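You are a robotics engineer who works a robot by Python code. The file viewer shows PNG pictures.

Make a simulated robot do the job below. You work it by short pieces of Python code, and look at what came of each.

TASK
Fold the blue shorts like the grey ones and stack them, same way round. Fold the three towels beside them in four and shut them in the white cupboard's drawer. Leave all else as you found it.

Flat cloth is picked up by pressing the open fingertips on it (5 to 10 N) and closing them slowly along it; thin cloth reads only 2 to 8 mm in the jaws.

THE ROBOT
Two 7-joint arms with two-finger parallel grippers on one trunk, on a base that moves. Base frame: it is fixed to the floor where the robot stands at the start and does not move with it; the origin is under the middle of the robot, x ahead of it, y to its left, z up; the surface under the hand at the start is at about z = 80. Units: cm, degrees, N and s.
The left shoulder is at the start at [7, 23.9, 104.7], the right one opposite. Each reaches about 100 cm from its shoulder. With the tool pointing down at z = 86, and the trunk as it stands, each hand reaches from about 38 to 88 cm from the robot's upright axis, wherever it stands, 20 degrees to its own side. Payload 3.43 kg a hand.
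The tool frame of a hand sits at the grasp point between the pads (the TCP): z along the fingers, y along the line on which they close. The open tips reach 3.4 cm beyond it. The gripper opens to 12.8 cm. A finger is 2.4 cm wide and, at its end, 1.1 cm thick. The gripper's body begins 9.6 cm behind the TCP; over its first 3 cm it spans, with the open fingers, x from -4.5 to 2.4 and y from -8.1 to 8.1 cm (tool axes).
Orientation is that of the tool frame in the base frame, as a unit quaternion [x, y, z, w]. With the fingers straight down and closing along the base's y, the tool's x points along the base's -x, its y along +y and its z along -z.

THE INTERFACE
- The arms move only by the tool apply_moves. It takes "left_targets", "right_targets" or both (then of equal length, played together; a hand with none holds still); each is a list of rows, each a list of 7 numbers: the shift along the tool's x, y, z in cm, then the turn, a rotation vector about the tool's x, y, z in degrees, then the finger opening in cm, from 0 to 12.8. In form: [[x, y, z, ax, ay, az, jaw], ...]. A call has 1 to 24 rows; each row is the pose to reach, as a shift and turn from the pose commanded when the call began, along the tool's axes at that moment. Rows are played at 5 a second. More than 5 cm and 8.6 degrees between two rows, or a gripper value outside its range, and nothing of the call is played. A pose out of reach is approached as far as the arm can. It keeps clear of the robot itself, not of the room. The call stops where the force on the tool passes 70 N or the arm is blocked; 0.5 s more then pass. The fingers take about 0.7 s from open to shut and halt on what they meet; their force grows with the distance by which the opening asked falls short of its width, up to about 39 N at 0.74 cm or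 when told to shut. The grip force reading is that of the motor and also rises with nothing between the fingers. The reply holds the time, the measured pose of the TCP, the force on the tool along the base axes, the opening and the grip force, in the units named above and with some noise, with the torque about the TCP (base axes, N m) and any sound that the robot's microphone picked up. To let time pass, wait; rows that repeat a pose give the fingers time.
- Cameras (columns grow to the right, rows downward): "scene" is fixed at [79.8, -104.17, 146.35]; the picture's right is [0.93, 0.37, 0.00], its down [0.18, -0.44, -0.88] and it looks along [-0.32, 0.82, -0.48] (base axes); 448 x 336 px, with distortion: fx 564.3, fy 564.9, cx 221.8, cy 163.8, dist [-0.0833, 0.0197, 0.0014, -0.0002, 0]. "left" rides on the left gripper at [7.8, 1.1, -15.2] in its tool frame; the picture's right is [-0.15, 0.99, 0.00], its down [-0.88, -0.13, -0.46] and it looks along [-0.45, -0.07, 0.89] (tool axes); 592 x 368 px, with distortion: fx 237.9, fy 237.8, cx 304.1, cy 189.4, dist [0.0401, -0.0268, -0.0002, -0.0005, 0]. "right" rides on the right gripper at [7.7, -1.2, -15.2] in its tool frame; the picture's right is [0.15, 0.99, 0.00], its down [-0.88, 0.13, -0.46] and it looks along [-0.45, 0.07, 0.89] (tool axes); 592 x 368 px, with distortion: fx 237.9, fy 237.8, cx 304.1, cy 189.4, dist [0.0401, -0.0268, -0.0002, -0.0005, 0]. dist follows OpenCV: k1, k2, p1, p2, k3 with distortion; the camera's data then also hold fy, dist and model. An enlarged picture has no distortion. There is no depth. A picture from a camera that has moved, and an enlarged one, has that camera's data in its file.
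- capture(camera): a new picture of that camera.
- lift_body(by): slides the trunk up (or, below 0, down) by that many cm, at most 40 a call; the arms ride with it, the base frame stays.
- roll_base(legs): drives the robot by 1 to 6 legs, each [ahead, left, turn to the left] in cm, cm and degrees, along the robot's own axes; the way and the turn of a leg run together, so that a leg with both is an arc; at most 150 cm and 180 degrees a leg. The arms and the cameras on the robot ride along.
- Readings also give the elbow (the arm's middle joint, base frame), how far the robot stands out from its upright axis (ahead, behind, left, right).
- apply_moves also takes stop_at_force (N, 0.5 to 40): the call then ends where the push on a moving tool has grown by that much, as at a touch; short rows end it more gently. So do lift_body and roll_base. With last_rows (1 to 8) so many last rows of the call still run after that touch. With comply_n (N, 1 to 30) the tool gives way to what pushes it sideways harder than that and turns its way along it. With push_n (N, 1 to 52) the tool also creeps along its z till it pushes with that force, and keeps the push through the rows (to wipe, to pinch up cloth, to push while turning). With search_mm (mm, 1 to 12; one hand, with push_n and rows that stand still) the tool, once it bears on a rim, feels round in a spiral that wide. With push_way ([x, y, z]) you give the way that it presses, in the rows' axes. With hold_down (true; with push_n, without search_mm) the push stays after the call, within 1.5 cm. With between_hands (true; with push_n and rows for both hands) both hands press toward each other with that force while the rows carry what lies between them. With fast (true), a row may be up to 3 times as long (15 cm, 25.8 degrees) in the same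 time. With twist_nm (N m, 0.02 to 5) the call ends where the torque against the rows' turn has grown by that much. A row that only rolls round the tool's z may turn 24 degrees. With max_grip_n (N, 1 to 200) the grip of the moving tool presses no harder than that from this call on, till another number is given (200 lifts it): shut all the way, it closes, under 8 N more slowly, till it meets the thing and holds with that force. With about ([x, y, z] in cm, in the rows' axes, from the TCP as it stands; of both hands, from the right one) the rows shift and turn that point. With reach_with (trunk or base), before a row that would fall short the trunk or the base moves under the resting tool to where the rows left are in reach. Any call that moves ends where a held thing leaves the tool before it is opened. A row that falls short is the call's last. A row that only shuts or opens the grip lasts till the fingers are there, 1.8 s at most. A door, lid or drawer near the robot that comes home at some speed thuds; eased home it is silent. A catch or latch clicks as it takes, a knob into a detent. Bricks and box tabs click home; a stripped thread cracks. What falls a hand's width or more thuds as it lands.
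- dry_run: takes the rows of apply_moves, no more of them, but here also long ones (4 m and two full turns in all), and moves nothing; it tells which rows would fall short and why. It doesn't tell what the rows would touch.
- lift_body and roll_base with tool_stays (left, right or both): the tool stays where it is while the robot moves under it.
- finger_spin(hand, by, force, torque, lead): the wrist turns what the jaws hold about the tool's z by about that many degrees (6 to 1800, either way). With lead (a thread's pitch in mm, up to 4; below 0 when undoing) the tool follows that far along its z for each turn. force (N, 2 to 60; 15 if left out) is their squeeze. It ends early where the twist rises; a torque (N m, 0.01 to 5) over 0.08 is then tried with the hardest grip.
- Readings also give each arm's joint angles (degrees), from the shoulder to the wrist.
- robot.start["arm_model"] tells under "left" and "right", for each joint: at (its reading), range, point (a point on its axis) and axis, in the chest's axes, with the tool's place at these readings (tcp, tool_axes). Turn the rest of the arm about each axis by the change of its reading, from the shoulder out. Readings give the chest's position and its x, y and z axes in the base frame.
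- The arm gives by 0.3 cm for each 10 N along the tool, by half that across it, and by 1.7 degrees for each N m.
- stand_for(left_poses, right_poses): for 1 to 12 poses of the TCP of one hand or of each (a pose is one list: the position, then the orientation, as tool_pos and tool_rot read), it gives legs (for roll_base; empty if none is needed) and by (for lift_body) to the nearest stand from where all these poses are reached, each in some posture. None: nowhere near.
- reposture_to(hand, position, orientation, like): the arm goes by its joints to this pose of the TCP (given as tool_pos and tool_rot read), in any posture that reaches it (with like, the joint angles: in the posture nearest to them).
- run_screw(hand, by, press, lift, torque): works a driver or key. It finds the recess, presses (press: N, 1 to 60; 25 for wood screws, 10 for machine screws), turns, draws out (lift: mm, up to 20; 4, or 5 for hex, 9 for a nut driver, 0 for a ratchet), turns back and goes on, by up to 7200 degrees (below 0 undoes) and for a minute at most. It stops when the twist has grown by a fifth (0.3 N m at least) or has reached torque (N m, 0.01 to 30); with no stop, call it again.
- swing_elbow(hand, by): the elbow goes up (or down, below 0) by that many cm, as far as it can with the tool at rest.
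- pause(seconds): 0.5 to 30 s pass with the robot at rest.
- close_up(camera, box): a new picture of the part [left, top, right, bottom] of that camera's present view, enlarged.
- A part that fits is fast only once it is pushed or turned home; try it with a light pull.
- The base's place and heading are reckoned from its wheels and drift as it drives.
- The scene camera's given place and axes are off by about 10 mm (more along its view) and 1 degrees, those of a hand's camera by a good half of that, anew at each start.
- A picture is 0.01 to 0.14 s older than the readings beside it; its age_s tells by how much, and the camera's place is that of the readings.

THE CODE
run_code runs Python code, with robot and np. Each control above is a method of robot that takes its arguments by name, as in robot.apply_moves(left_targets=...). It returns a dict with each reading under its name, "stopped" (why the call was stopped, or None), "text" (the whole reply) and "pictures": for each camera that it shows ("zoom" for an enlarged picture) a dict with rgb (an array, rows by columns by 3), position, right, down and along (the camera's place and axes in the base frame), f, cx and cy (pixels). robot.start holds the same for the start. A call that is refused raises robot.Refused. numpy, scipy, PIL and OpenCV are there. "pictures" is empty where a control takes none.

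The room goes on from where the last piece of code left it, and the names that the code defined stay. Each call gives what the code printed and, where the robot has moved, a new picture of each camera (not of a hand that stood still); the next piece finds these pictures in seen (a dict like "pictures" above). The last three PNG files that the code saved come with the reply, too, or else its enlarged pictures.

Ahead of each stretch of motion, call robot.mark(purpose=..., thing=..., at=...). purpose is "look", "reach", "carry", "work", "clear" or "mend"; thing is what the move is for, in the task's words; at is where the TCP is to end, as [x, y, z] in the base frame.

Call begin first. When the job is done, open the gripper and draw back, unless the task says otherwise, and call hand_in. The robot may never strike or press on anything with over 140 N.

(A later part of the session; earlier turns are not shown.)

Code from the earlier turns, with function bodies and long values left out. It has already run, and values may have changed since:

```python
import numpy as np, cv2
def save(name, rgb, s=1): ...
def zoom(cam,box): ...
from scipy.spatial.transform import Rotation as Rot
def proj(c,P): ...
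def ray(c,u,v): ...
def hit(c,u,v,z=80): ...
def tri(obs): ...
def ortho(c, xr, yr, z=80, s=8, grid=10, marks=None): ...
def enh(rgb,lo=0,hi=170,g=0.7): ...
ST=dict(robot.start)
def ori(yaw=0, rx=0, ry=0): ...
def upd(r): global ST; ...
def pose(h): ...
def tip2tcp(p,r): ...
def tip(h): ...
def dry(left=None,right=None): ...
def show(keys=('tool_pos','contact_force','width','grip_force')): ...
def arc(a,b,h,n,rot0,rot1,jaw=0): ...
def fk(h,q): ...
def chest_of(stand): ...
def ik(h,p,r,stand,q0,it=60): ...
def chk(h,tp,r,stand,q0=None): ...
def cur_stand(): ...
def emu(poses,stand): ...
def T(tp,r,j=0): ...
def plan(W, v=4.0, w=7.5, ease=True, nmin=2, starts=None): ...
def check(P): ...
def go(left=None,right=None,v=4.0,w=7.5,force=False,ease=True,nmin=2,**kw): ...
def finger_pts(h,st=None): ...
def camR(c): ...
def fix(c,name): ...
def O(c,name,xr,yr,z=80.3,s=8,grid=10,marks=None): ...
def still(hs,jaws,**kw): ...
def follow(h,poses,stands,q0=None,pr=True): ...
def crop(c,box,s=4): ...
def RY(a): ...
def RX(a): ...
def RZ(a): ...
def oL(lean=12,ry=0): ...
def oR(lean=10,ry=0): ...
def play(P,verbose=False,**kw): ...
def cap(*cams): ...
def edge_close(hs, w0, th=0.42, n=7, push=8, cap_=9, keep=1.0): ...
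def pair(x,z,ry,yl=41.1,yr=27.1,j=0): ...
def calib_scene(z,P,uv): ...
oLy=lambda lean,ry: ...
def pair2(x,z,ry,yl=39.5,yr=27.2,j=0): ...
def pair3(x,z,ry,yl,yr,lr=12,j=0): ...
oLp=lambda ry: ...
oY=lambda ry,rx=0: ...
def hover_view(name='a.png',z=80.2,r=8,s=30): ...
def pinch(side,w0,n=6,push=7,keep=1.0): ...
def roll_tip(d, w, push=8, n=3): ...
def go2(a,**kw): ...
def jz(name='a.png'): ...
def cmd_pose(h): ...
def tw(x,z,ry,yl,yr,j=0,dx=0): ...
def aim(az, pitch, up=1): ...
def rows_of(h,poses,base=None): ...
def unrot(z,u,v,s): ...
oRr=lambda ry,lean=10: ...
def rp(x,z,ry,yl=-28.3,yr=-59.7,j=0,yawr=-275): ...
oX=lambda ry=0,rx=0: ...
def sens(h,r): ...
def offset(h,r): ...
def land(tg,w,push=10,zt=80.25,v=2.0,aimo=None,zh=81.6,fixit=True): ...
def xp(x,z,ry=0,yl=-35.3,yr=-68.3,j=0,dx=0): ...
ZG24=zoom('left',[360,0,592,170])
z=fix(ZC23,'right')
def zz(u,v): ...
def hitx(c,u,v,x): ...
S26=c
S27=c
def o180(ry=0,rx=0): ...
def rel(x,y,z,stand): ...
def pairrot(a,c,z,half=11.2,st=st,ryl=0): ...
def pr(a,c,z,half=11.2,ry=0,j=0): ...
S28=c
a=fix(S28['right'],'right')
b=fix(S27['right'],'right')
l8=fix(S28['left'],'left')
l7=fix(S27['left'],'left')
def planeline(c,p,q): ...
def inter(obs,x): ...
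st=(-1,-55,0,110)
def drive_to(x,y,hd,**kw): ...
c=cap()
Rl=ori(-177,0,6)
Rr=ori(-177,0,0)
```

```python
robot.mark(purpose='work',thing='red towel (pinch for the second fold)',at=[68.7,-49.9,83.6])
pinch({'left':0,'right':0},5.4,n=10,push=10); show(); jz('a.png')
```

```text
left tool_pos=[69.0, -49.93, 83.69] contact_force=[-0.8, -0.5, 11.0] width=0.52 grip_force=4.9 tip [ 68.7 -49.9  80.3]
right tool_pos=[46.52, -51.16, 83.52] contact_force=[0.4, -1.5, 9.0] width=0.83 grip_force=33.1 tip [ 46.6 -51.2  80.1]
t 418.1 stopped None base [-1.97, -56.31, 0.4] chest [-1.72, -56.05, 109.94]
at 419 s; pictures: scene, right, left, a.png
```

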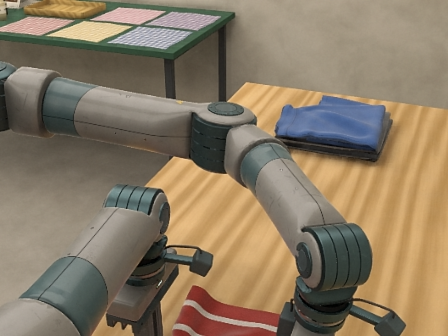

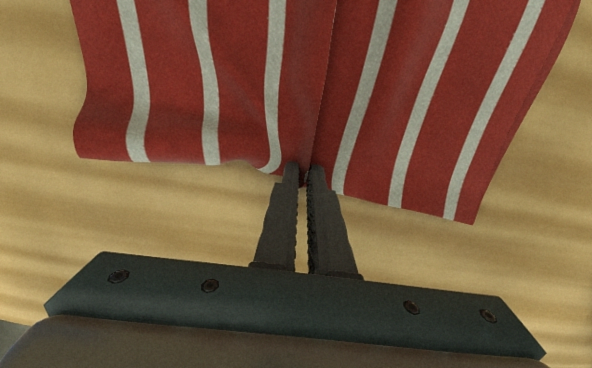

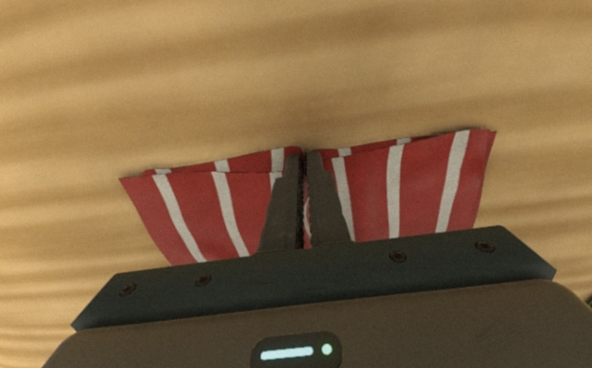

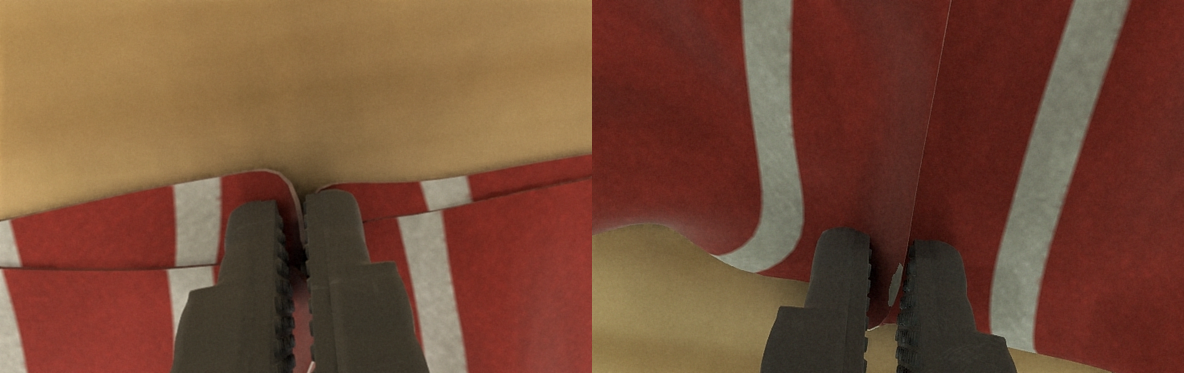

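```python
robot.mark(purpose='work',thing='red towel (second fold)',at=[54,-40,106])
mid=(tip('left')+tip('right'))/2; hf=np.linalg.norm((tip('left')-tip('right'))[:2])/2; print(mid,hf)
a0=pr(3,mid,83,hf); 
seq=[(([*tip('left')[:2],83],Rl,0),([*tip('right')[:2],83],Rr,0)),pr(3,mid,97,hf-0.05),pr(25,mid+[-1,-1,0],101.5,hf-0.05),pr(58,mid+[-2.5,-3,0],102.5,hf-0.05),pr(90,mid+[-4,-5,0],102.5,hf-0.05)]
go2(seq,v=3.0,w=6); show()
c=cap(); S30=c; save('a.png',c['scene']['rgb'],2); save('b.png',np.vstack([c['left']['rgb'],c['right']['rgb']]),1.5)
```

```text
[ 57.60726018 -50.55203968  80.21359617] 11.070140978209713
left tool_pos=[53.73, -44.55, 105.82] contact_force=[0.1, -1.8, 0.8] width=0.26 grip_force=39.1 tip [ 53.7 -44.6 102.4]
right tool_pos=[53.74, -66.5, 105.66] contact_force=[-1.4, 1.2, -0.5] width=0.26 grip_force=10.4 tip [ 53.7 -66.5 102.3]
t 424.2 stopped None base [-1.97, -56.3, 0.4] chest [-1.59, -56.03, 110.04]
at 425 s; pictures: scene, right, left, a.png, b.png
```

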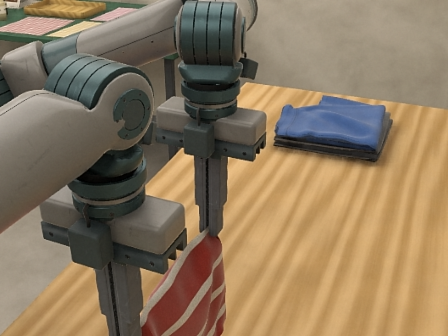

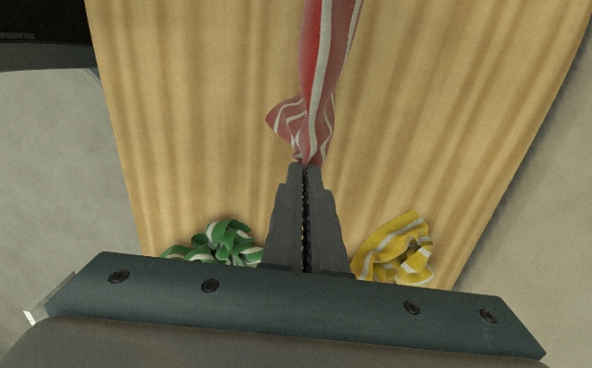

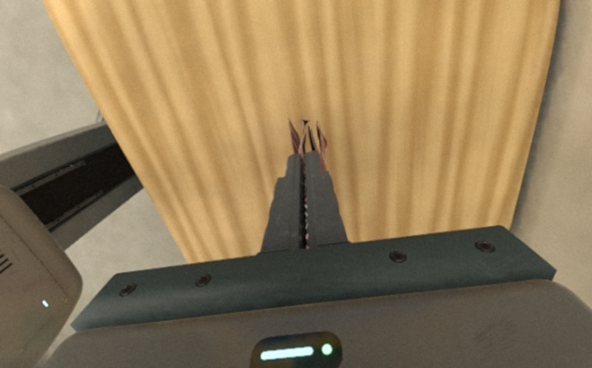

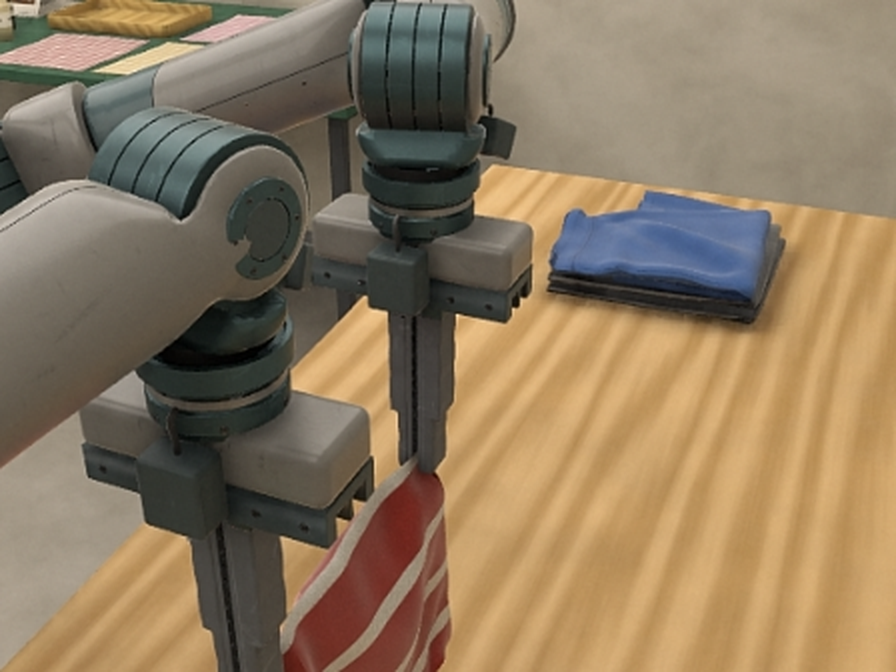

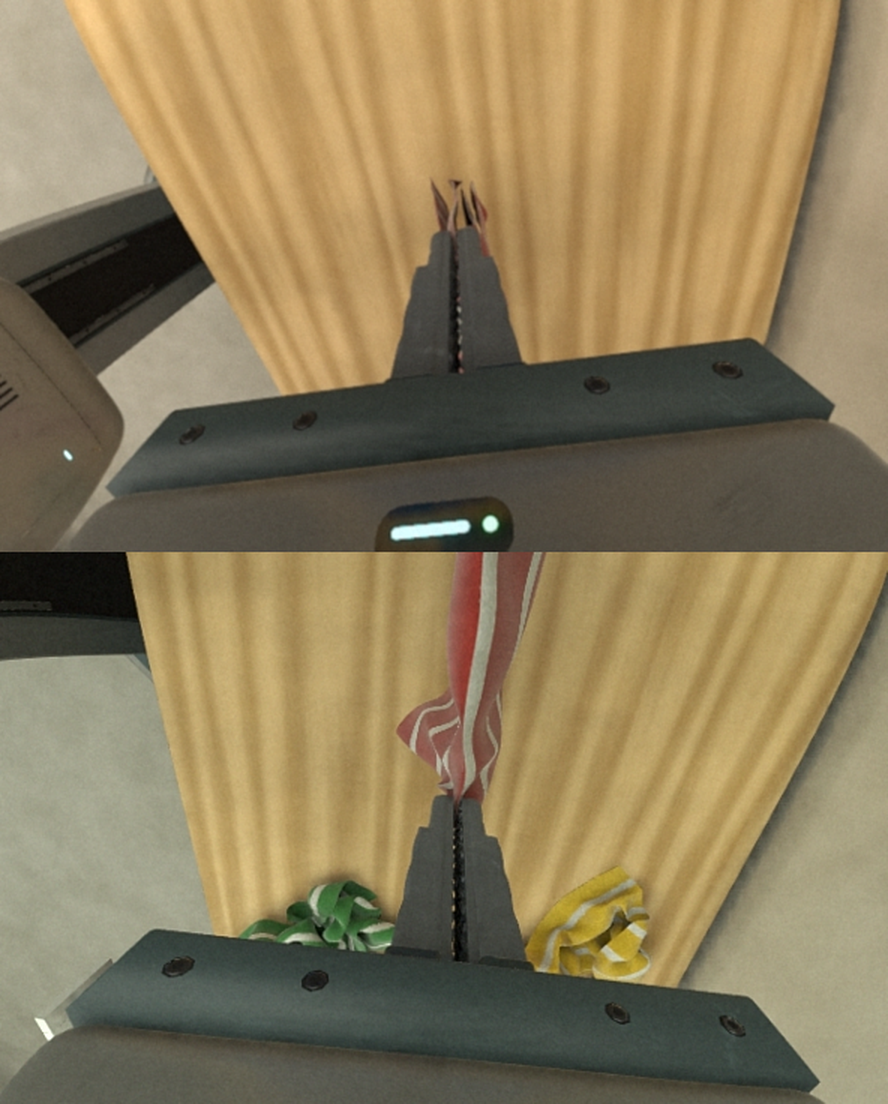

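```python
jz('a.png'); save('b.png',zoom('right',[240,60,380,180])['rgb'],1.5); save('c.png',zoom('scene',[100,200,280,336])['rgb'],1.5); print(robot.capture(camera='right')['text'])
```

```text
taken
at 425 s; pictures: a.png, b.png, c.png
```

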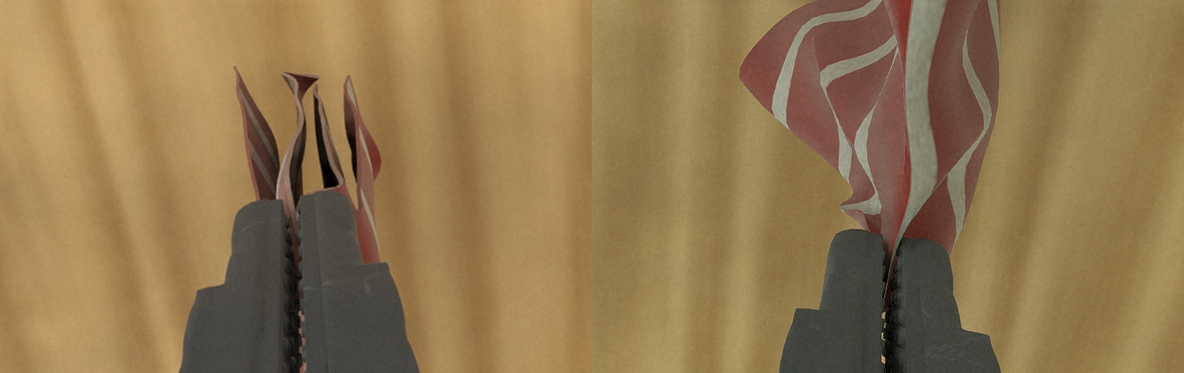

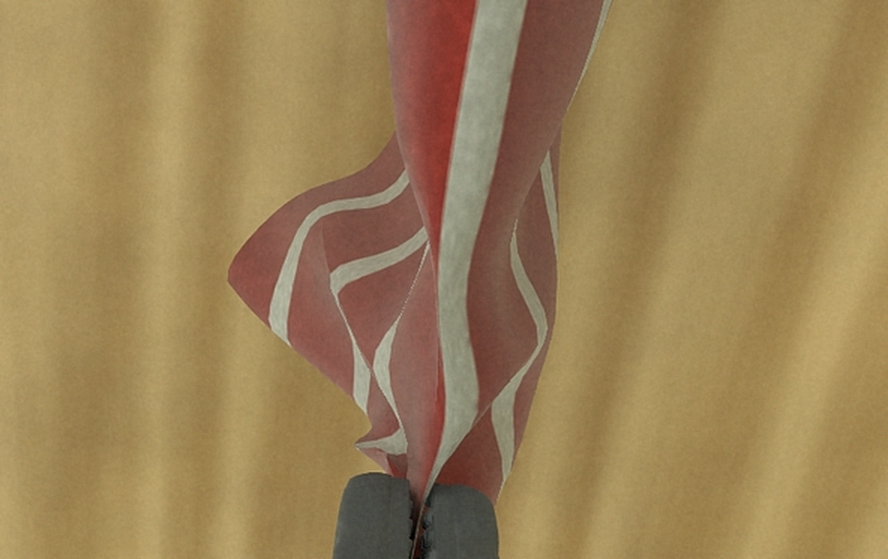

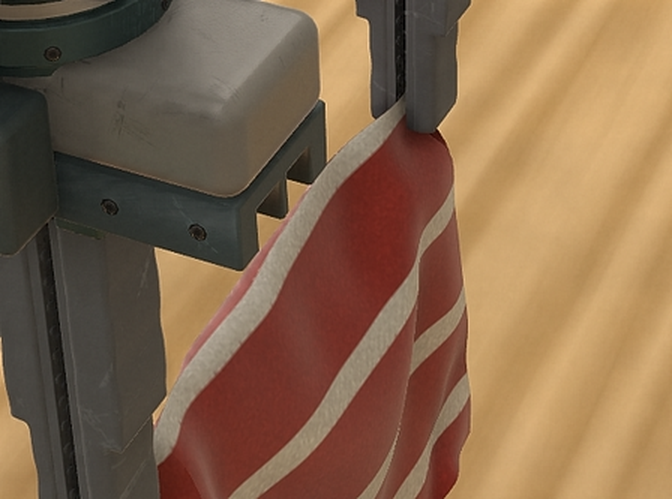

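```python
HF=np.linalg.norm(tip('left')-tip('right'))/2; print(HF)
def dp(x,z,ry,yc=-145.5,j=0,hf=None):
    hf=hf or HF
    return ([x,yc+hf,z],oX(ry),j),([x,yc-hf,z],oX(ry),j)
LAY=[dp(25.5,89,-15),dp(25,86,-18),dp(18,83.5,-20),dp(11,79,-20),dp(3.5,73.8,-20),dp(3,80,-10),dp(5,95,0)]
for st in [(-50,-145.5,0,110),(-55,-145.5,0,110)]:
    P=plan({'left':emu([s[0] for s in LAY],st),'right':emu([s[1] for s in LAY],st)}); print(st,len(P['right']),check(P))
```

```text
10.965648017229752
(-50, -145.5, 0, 110) 24 True
(-55, -145.5, 0, 110) 28 True
at 425 s; pictures: scene
```

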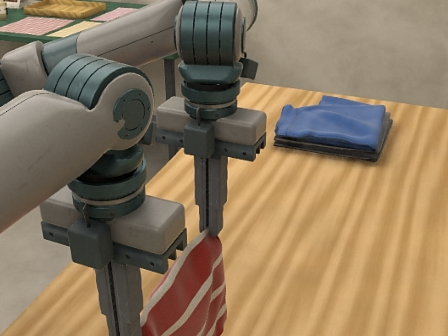

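```python
robot.mark(purpose='carry',thing="red towel to the drawer",at=[8,-145,105.7])
r=upd(robot.roll_base(legs=[[-40,-16,0],[-7,-73,0]])); show()
c=cap('left','right'); S31=c; save('a.png',c['left']['rgb'],2); save('b.png',c['right']['rgb'],2)
```

```text
left tool_pos=[7.56, -133.03, 105.78] contact_force=[0.1, -1.5, 1.1] width=0.26 grip_force=38.6 tip [   7.5 -133.   102.4]
right tool_pos=[7.64, -154.98, 105.67] contact_force=[-0.5, 1.3, -0.7] width=0.26 grip_force=10.3 tip [   7.6 -155.   102.3]
t 431.6 stopped None base [-48.17, -144.59, 0.5] chest [-47.73, -144.6, 110.04]
at 432 s; pictures: scene, right, left, a.png, b.png
```

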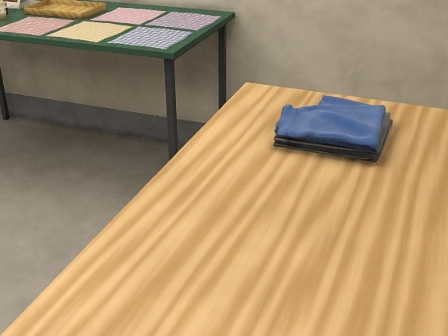

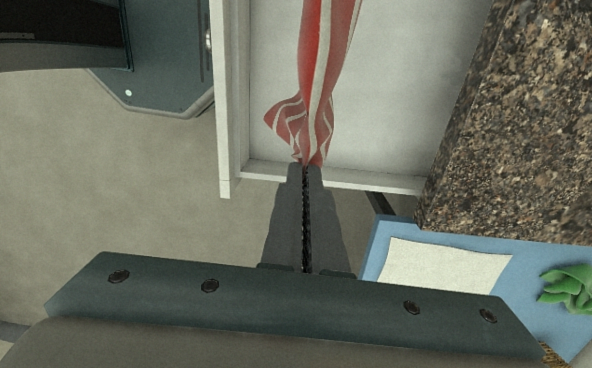

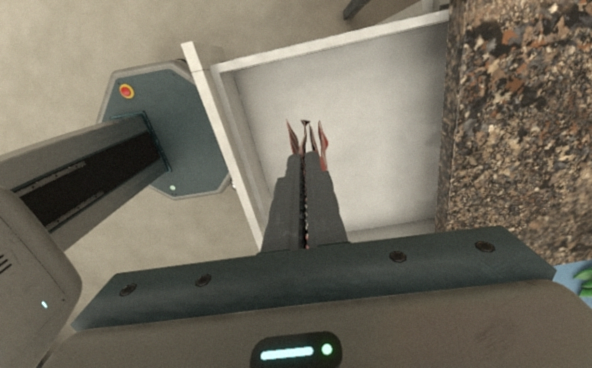

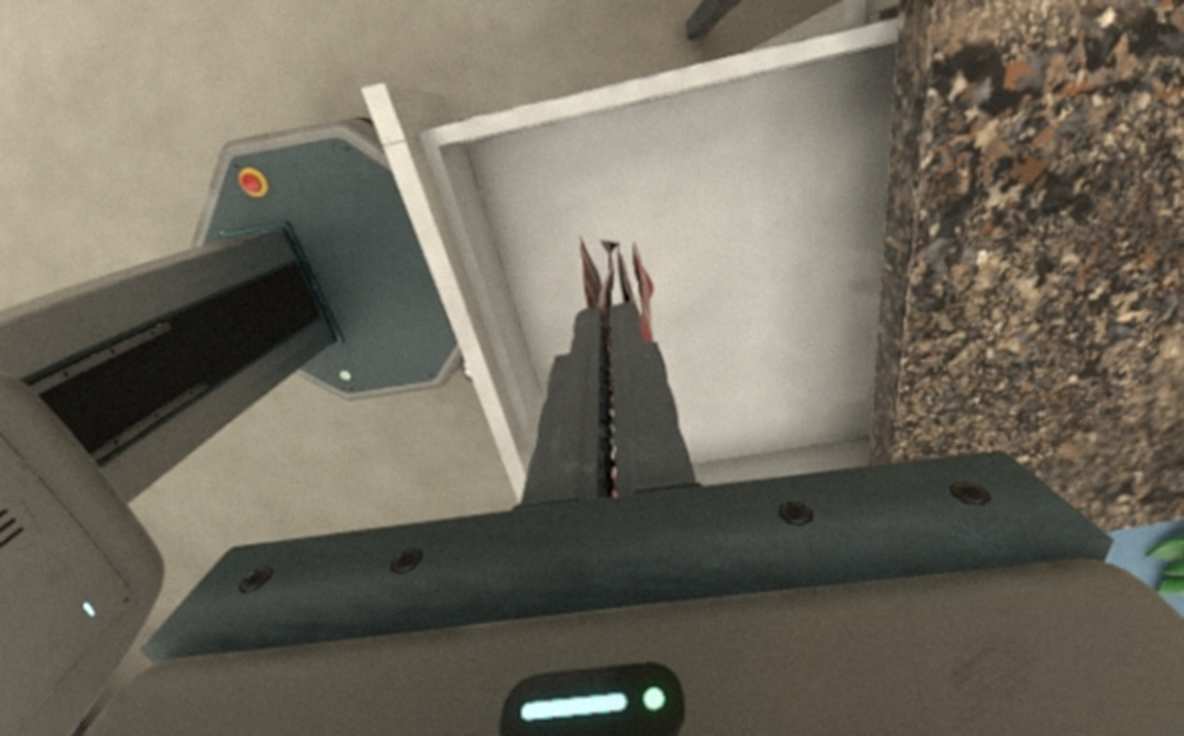

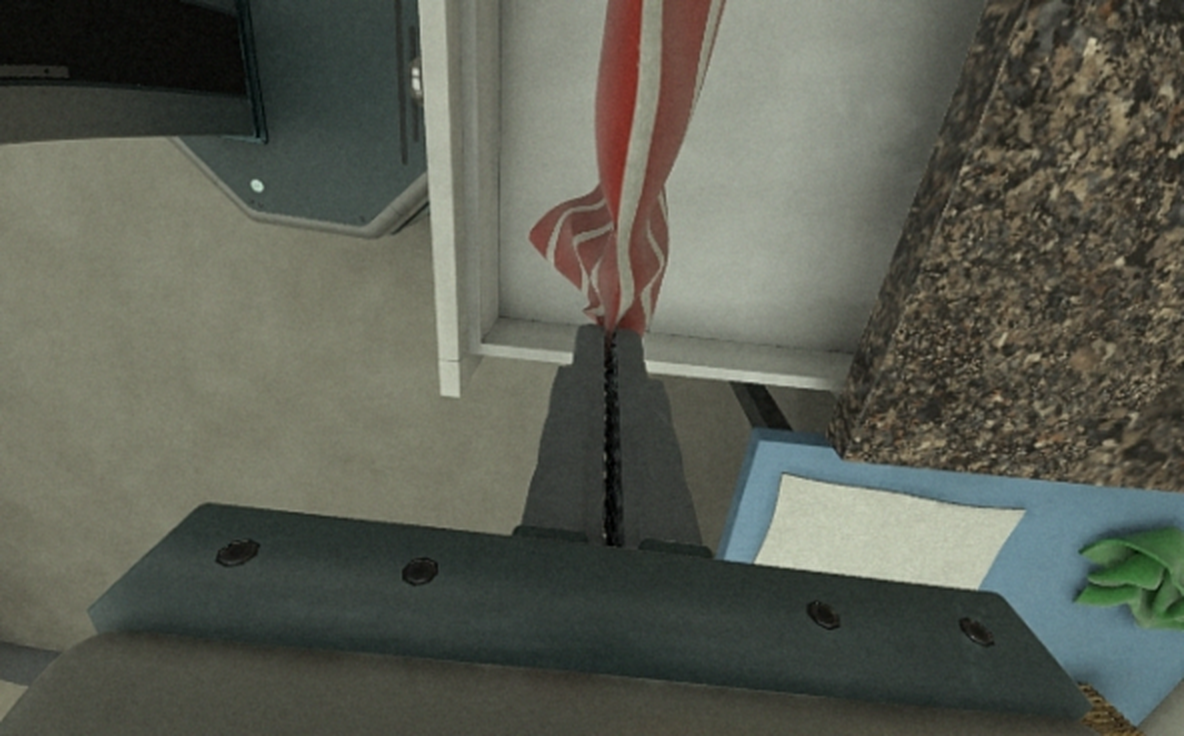

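```python
L_=fix(S31['left'],'left'); R_=fix(S31['right'],'right')
print('front top inner L',hit(L_,384/2,83/2,82.3),'R',hit(R_,460/2,397/2,82.3))
print('box inner corner L',hit(L_,438/2,147/2,78.6),'R',hit(R_,481/2,343/2,78.6))
print('floor corner L',hit(L_,468/2,145/2,71.4),'R',hit(R_,498/2,318/2,71.4))
print('granite edge',hit(L_,933/2,2/2,87.3),hit(L_,893/2,450/2,87.3),hit(R_,845/2,458/2,87.3),hit(R_,1025/2,2/2,87.3))
save('a.png',np.hstack([O(S31['left'],'left',(-12,35),(-172,-118),z=71.5,s=11,grid=5),O(S31['right'],'right',(-12,35),(-172,-118),z=71.5,s=11,grid=5)]))
```

```text
front top inner L [  -6.29411235 -120.67701083   82.3       ] R [  -3.81530898 -170.11731157   82.3       ]
box inner corner L [  -5.07976907 -124.93616631   78.6       ] R [  -2.95060167 -166.13684626   78.6       ]
floor corner L [  -4.61556785 -125.05705298   71.4       ] R [  -2.89242875 -166.1732489    71.4       ]
granite edge [  27.47840949 -122.10912094   87.3       ] [  29.05906992 -153.34771772   87.3       ] [  29.6659805  -167.96561493   87.3       ] [  28.20067452 -137.10077799   87.3       ]
at 432 s; pictures: a.png
```

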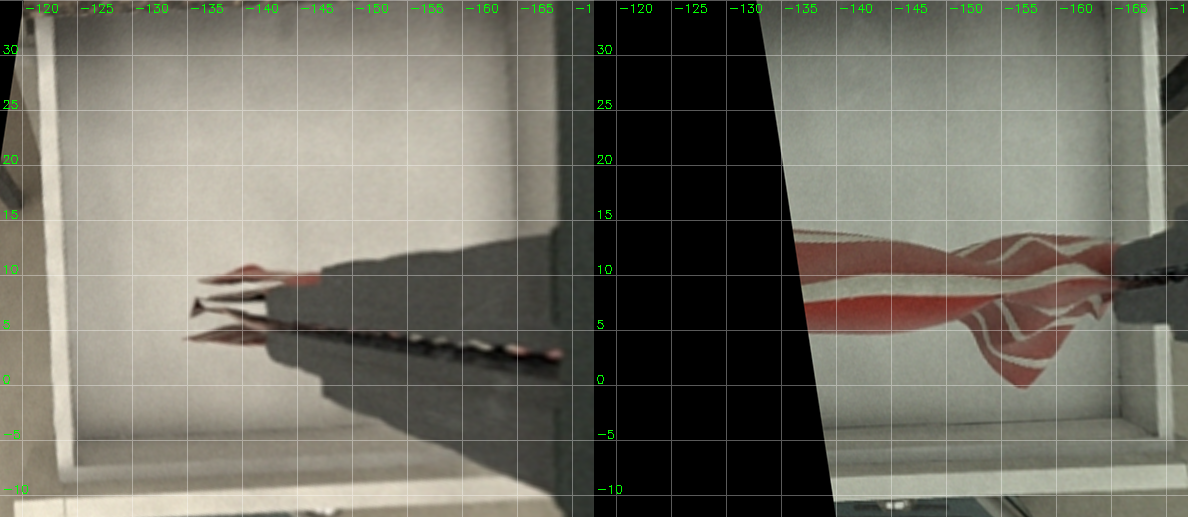

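```python
DO=np.array([-4.0,-145.55]); DA=2.8
def dq(u,z,ry,w=0,j=0,hf=None):
    hf=hf or HF; M=Rot.from_euler('z',DA,degrees=True)
    f=lambda ww:[*(DO+M.apply([u,ww,0])[:2]),z]
    return (f(w+hf),M*oX(ry),j),(f(w-hf),M*oX(ry),j)
robot.mark(purpose='carry',thing="red towel into the drawer",at=[3,-145.5,77])
go2([dq(22,97,-8),dq(29.6,90,-16),dq(29.6,86.3,-18),dq(25,84.3,-20),dq(19.5,82.5,-20)],v=2.5); show()
c=cap('left','right'); save('a.png',np.vstack([c['left']['rgb'],c['right']['rgb']]),1.7)
```

```text
left tool_pos=[13.83, -133.76, 85.72] contact_force=[-0.1, -0.3, 0.5] width=0.26 grip_force=38.8 tip [  15.  -133.7   82.5]
right tool_pos=[14.83, -155.7, 85.71] contact_force=[-0.9, 1.4, -0.1] width=0.26 grip_force=10.1 tip [  16.  -155.6   82.5]
t 436.8 stopped None base [-48.17, -144.61, 0.5] chest [-47.71, -144.7, 109.68]
at 437 s; pictures: scene, right, left, a.png
```

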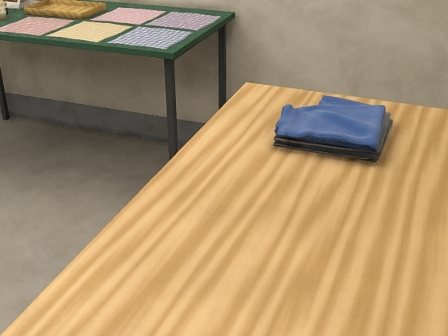

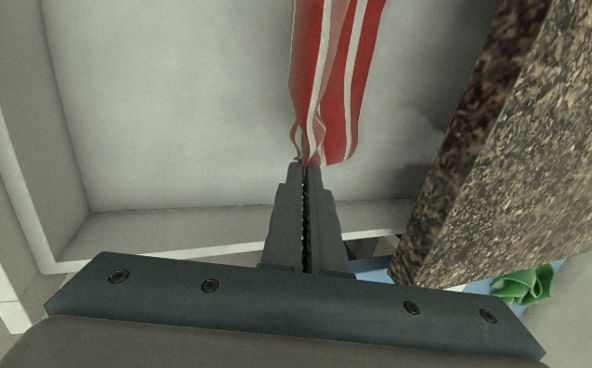

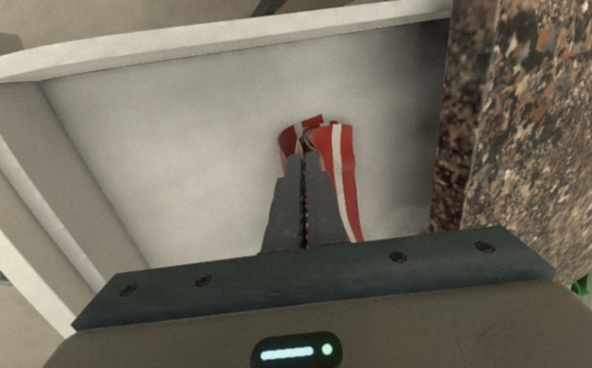

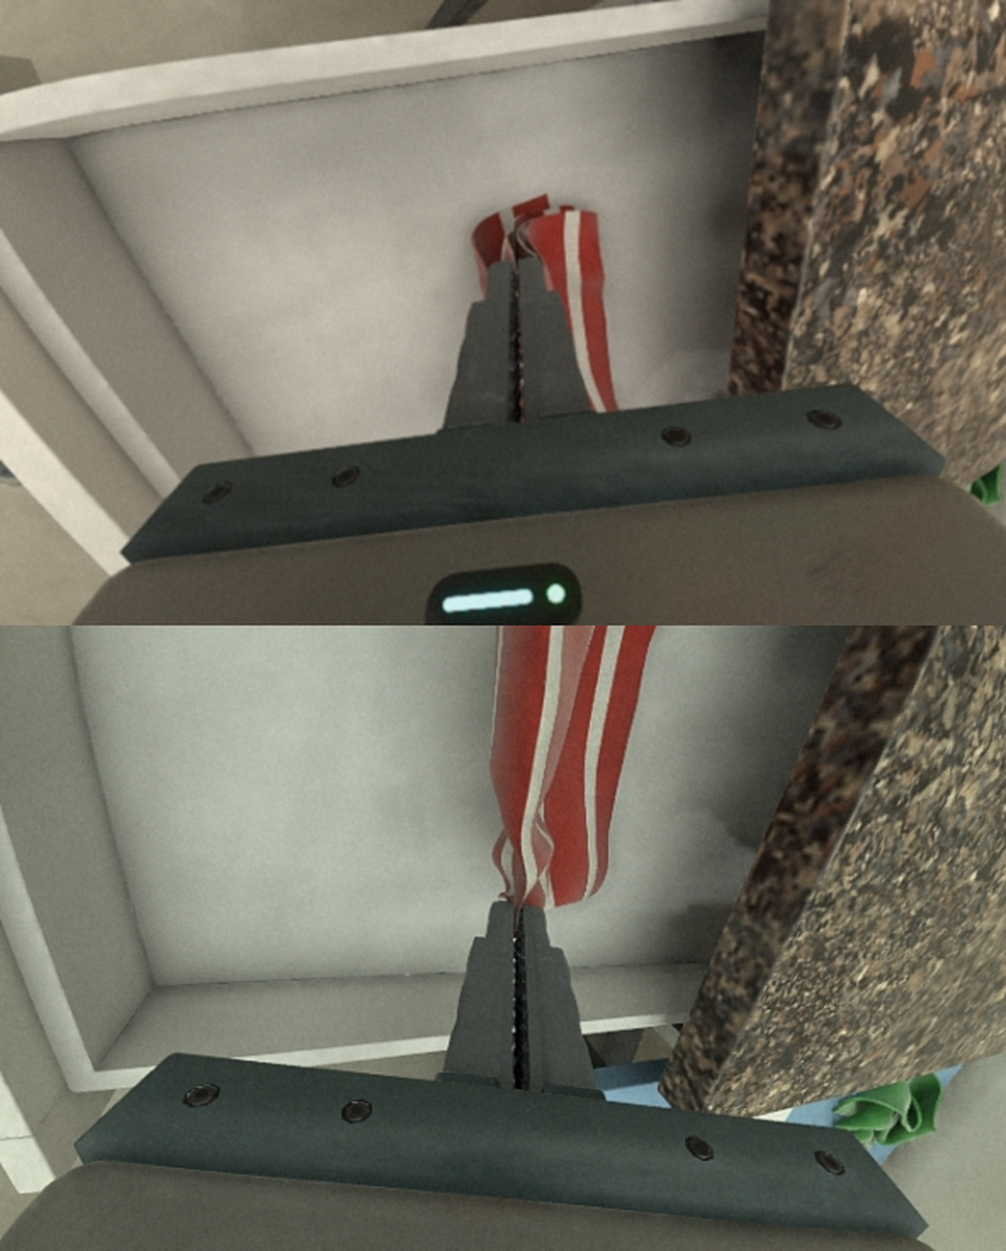

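```python
go2([dq(13,77.8,-20),dq(7.7,74.0,-20)],v=2.2); show()
c=cap('left','right'); save('a.png',np.vstack([c['left']['rgb'],c['right']['rgb']]),1.7)
```

```text
left tool_pos=[2.01, -134.3, 77.24] contact_force=[0.6, 0.0, 1.5] width=0.26 grip_force=39.1 tip [   3.2 -134.2   74. ]
right tool_pos=[3.05, -156.15, 77.13] contact_force=[-0.5, 1.0, 0.7] width=0.26 grip_force=10.5 tip [   4.2 -156.1   73.9]
t 439.6 stopped None base [-48.17, -144.61, 0.5] chest [-47.77, -144.71, 110.05]
at 440 s; pictures: scene, right, left, a.png
```

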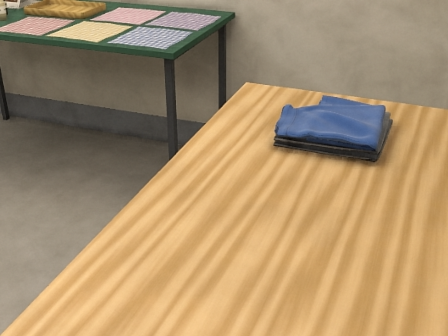

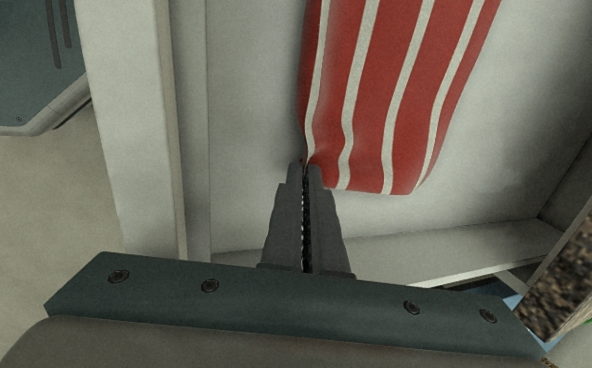

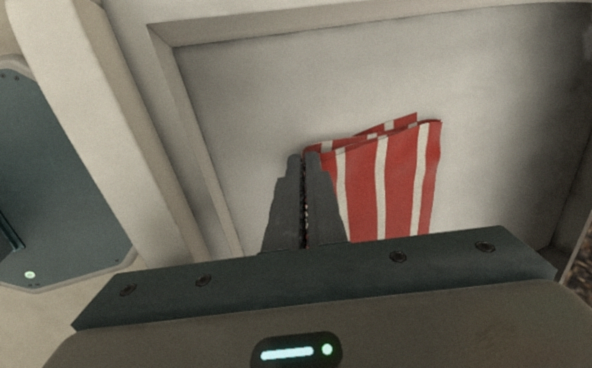

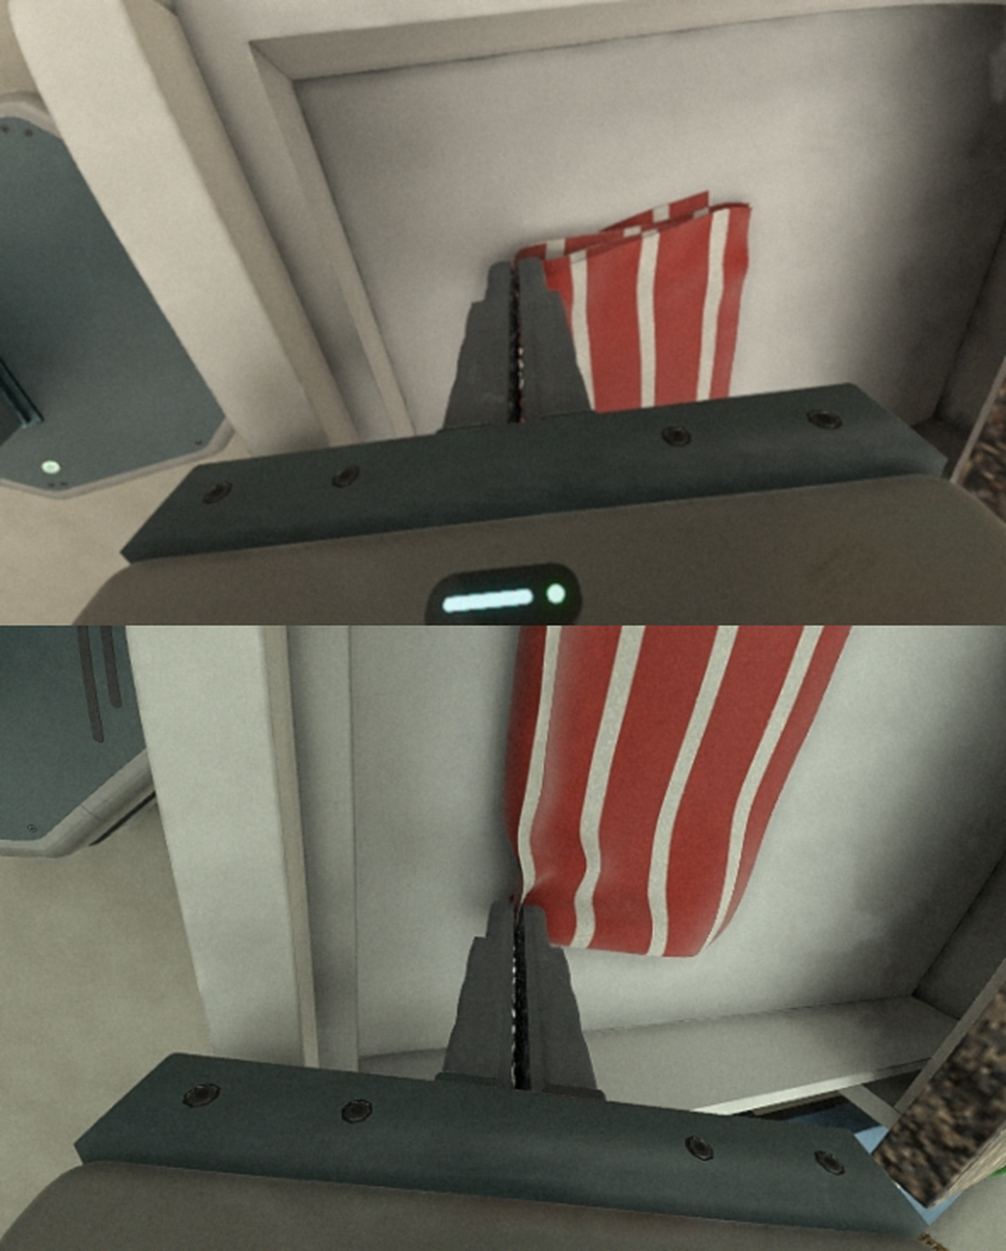

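```python
robot.mark(purpose='clear',thing="red towel",at=[8,-145,98])
still(['left','right'],[1.6,2.8])
go2([dq(6.0,77.5,-20,j=2.8),dq(7,85,-14,j=3.5),dq(12,95,-5,j=5.5,hf=12)],v=3); show()
c=cap('left','right'); S32=c
save('a.png',np.hstack([O(c['left'],'left',(-8,28),(-168,-122),z=72,s=13,grid=5),O(c['right'],'right',(-8,28),(-168,-122),z=72,s=13,grid=5)]))
save('b.png',np.vstack([c['left']['rgb'],c['right']['rgb']]),1.7)
```

```text
['left_mean force: [-0.33, 0.28, 0.79]', 'right_mean force: [-0.84, 0.34, 0.31]']
left tool_pos=[7.17, -132.92, 98.39] contact_force=[0.3, -0.2, 0.7] width=5.54 grip_force=0.1 tip [   7.4 -132.9   95. ]
right tool_pos=[8.1, -156.98, 98.48] contact_force=[-1.2, 0.4, -0.6] width=5.56 grip_force=0.1 tip [   8.4 -157.    95.1]
t 443.5 stopped None base [-48.17, -144.61, 0.5] chest [-47.74, -144.7, 110.03]
at 444 s; pictures: scene, right, left, a.png, b.png
```

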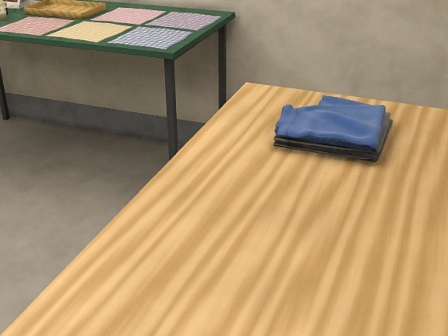

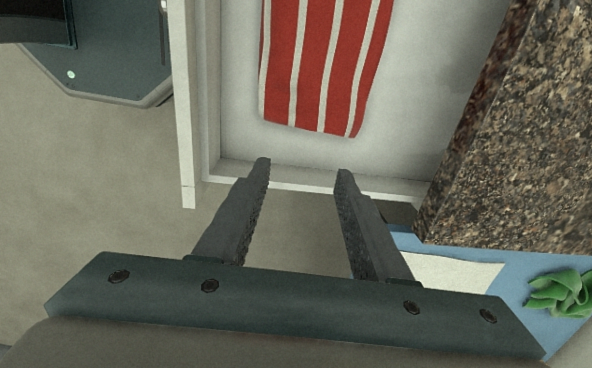

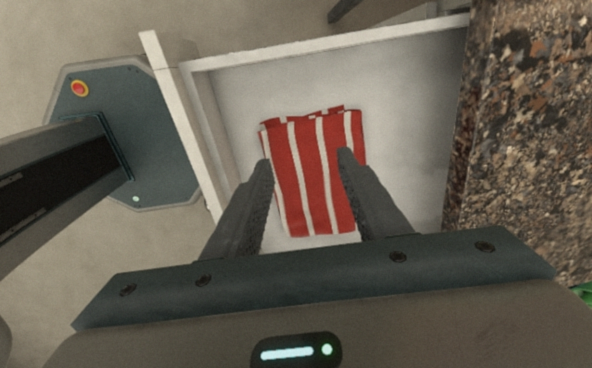

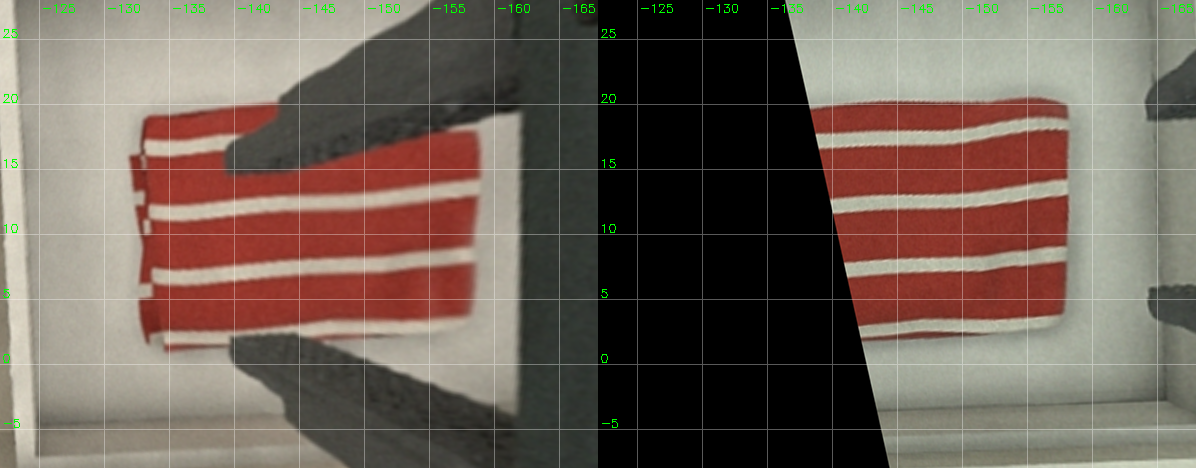

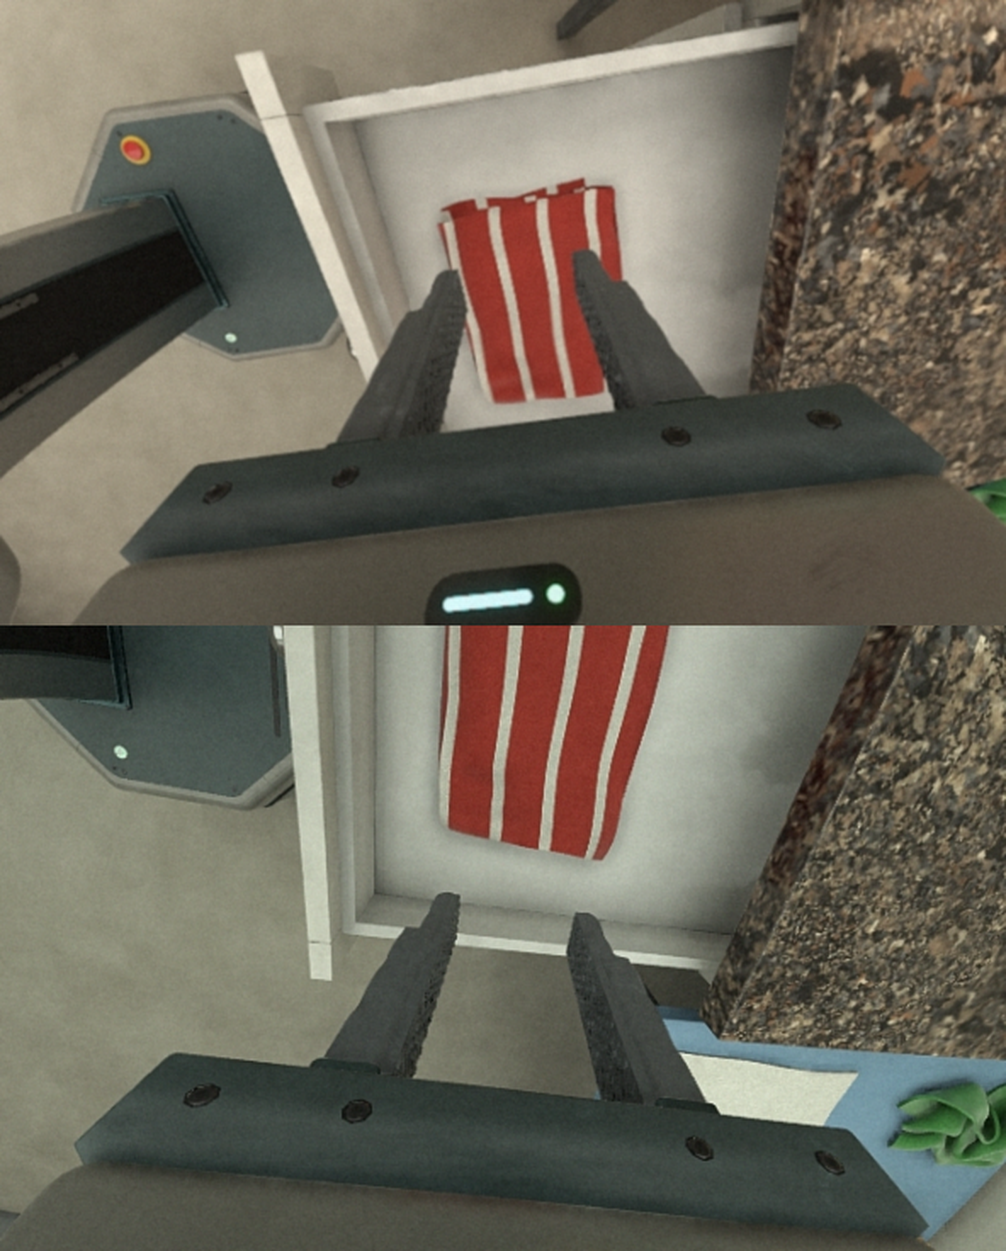

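```python
save('c.png',zoom('left',[240,85,400,185])['rgb'],1.5)
g=fix(ZG24,'left'); l6=fix(S26['left'],'left')
pts={'A corner':((137,412),(683,725),(795,188)),'A arch':((265,345),(575,675),(887,143)),'stripe2':((203,627),(683,563),(828,322)),'stripe6':((575,635),(378,495),(1073,328)),'B corner':((572,428),(335,578),(1082,200)),'B curl':((799,378),(165,555),None)}
for n,(p,q,s_) in pts.items():
    o=[(g,p[0]/2,p[1]/2),(z,*zz(*q))]
    if s_: o.append((l6,s_[0]/2,s_[1]/2))
    P_,e=tri(o); print(n,P_.round(1),e)
save('a.png',O(ZG24,'left',(18,56),(-118,-86),z=81.5,s=24,grid=2))
```

```text
A corner [  22.  -102.7   80.5] [0.02, 0.07, 0.05]
A arch [  25.2 -100.8   83.7] [0.17, 0.21, 0.05]
stripe2 [  23.7 -110.5   82.3] [0.24, 0.14, 0.15]
stripe6 [  37.3 -112.4   83.5] [0.15, 0.04, 0.17]
B corner [  35.4 -104.9   84. ] [0.16, 0.09, 0.24]
B curl [  41.8 -104.2   85.1] [0.04, 0.04]
at 444 s; pictures: c.png, a.png
```

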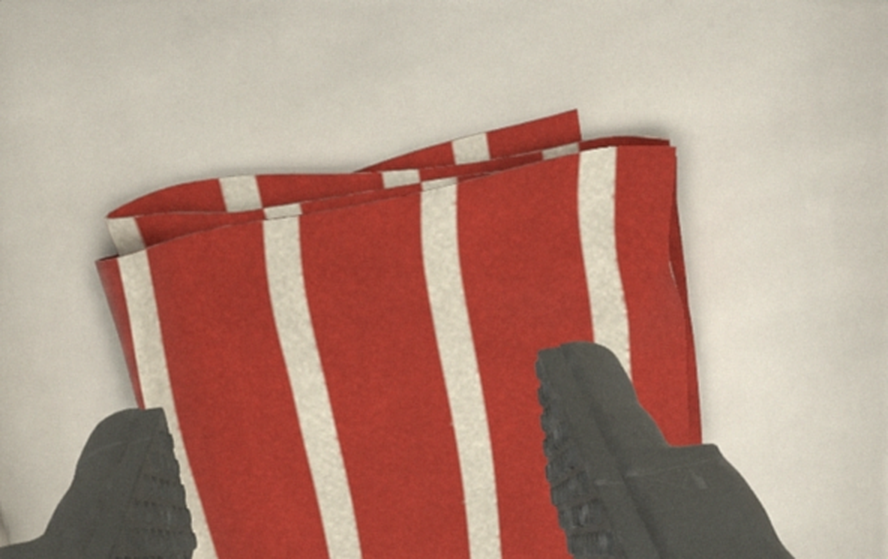

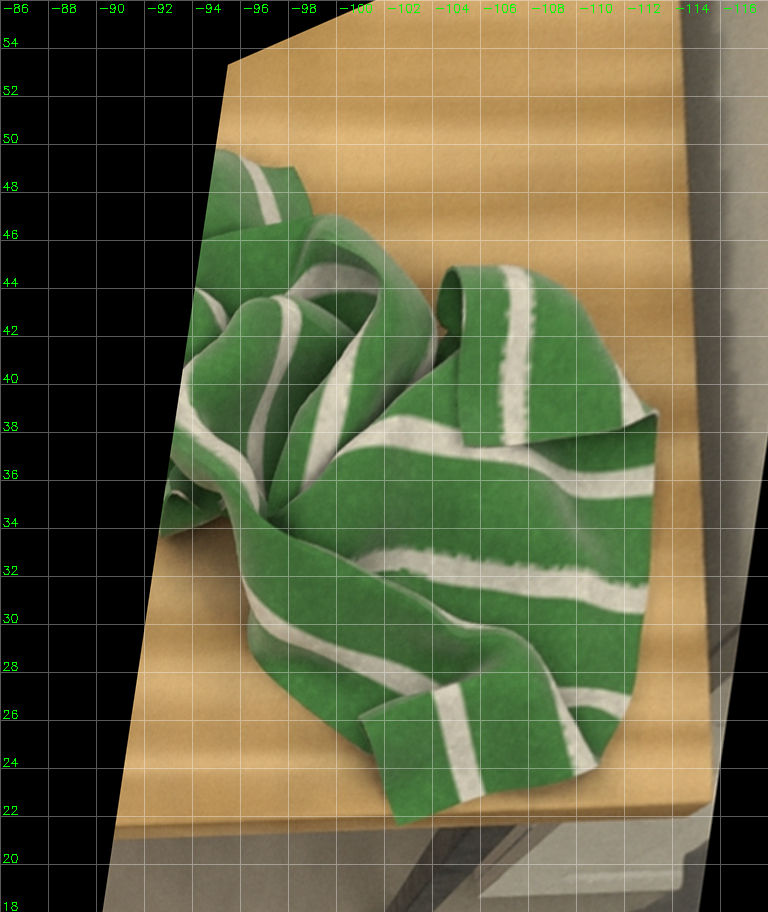

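```python
RB=ori(5,0,0); RB=Rot.from_euler('z',5,degrees=True)*ori(0,-38,0)
RA=ori(25)
def seqcheck(seq,st,pre=None):
    Ls=emu([s[0] for s in seq],st); Rs=emu([s[1] for s in seq],st)
    P=plan({'left':Ls,'right':Rs},v=4.5,w=8); ok=check(P); print(st,len(P['right']),ok); return ok
Lw=([20,-74,99],oX(),4.5)
seq=[(Lw,([37.5,-99.5,93],RB,3)),(Lw,([37.5,-105.7,83.6],RB,3)),(([20,-85,97],ori(-30),4.5),([41,-108,88],ori(-30,0),0)),(([23,-102.5,86],RA,4.5),([41,-108,88],ori(-30,0),0)),(([23,-102.5,80.2],RA,4.5),([41,-108,88],ori(-30,0),0)),
     (([25,-95,100],ori(50,-15),0),([36,-112,100],ori(-60,20),0)),(([28,-80,120],ori(90,-45),0),([28,-113,120],ori(-90,45),0))]
for st in [(-30,-97,0,118),(-26,-100,0,118)]:
    seqcheck(seq[:2],st); seqcheck(seq[:5],st); seqcheck(seq,st)
```

```text
(-30, -97, 0, 118) 17 True
(-30, -97, 0, 118) 40 True
(-30, -97, 0, 118) 54 True
(-26, -100, 0, 118) 17 True
(-26, -100, 0, 118) 40 True
(-26, -100, 0, 118) 54 True
at 444 s; pictures: scene
```

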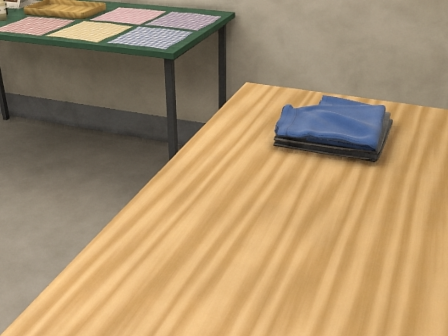

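```python
robot.mark(purpose='reach',thing="green towel (far corner of its short edge)",at=list(tip2tcp([37.5,-99.5,92.5],RB)))
upd(robot.lift_body(by=8))
drive_to(-30,-97,0)
go(left=[([22,-76,98],oX(),4.5)],right=[([37.5,-99.3,92.5],RB,3)]); show()
c=cap('left','right'); S33=c
save('a.png',np.vstack([c['left']['rgb'],c['right']['rgb']]),1.7)
ZB1=zoom('right',[204,60,404,200]); save('b.png',ZB1['rgb'],2)
```

```text
left tool_pos=[21.97, -75.96, 101.38] contact_force=[0.1, -0.6, 1.6] width=4.65 grip_force=0.0 tip [ 22. -76.  98.]
right tool_pos=[37.29, -97.2, 95.18] contact_force=[-1.2, -0.6, 0.2] width=3.07 grip_force=0.1 tip [ 37.5 -99.3  92.5]
t 452.3 stopped None base [-30.11, -97.46, 0.2] chest [-29.63, -97.13, 118.09]
at 452 s; pictures: scene, right, left, a.png, b.png
```

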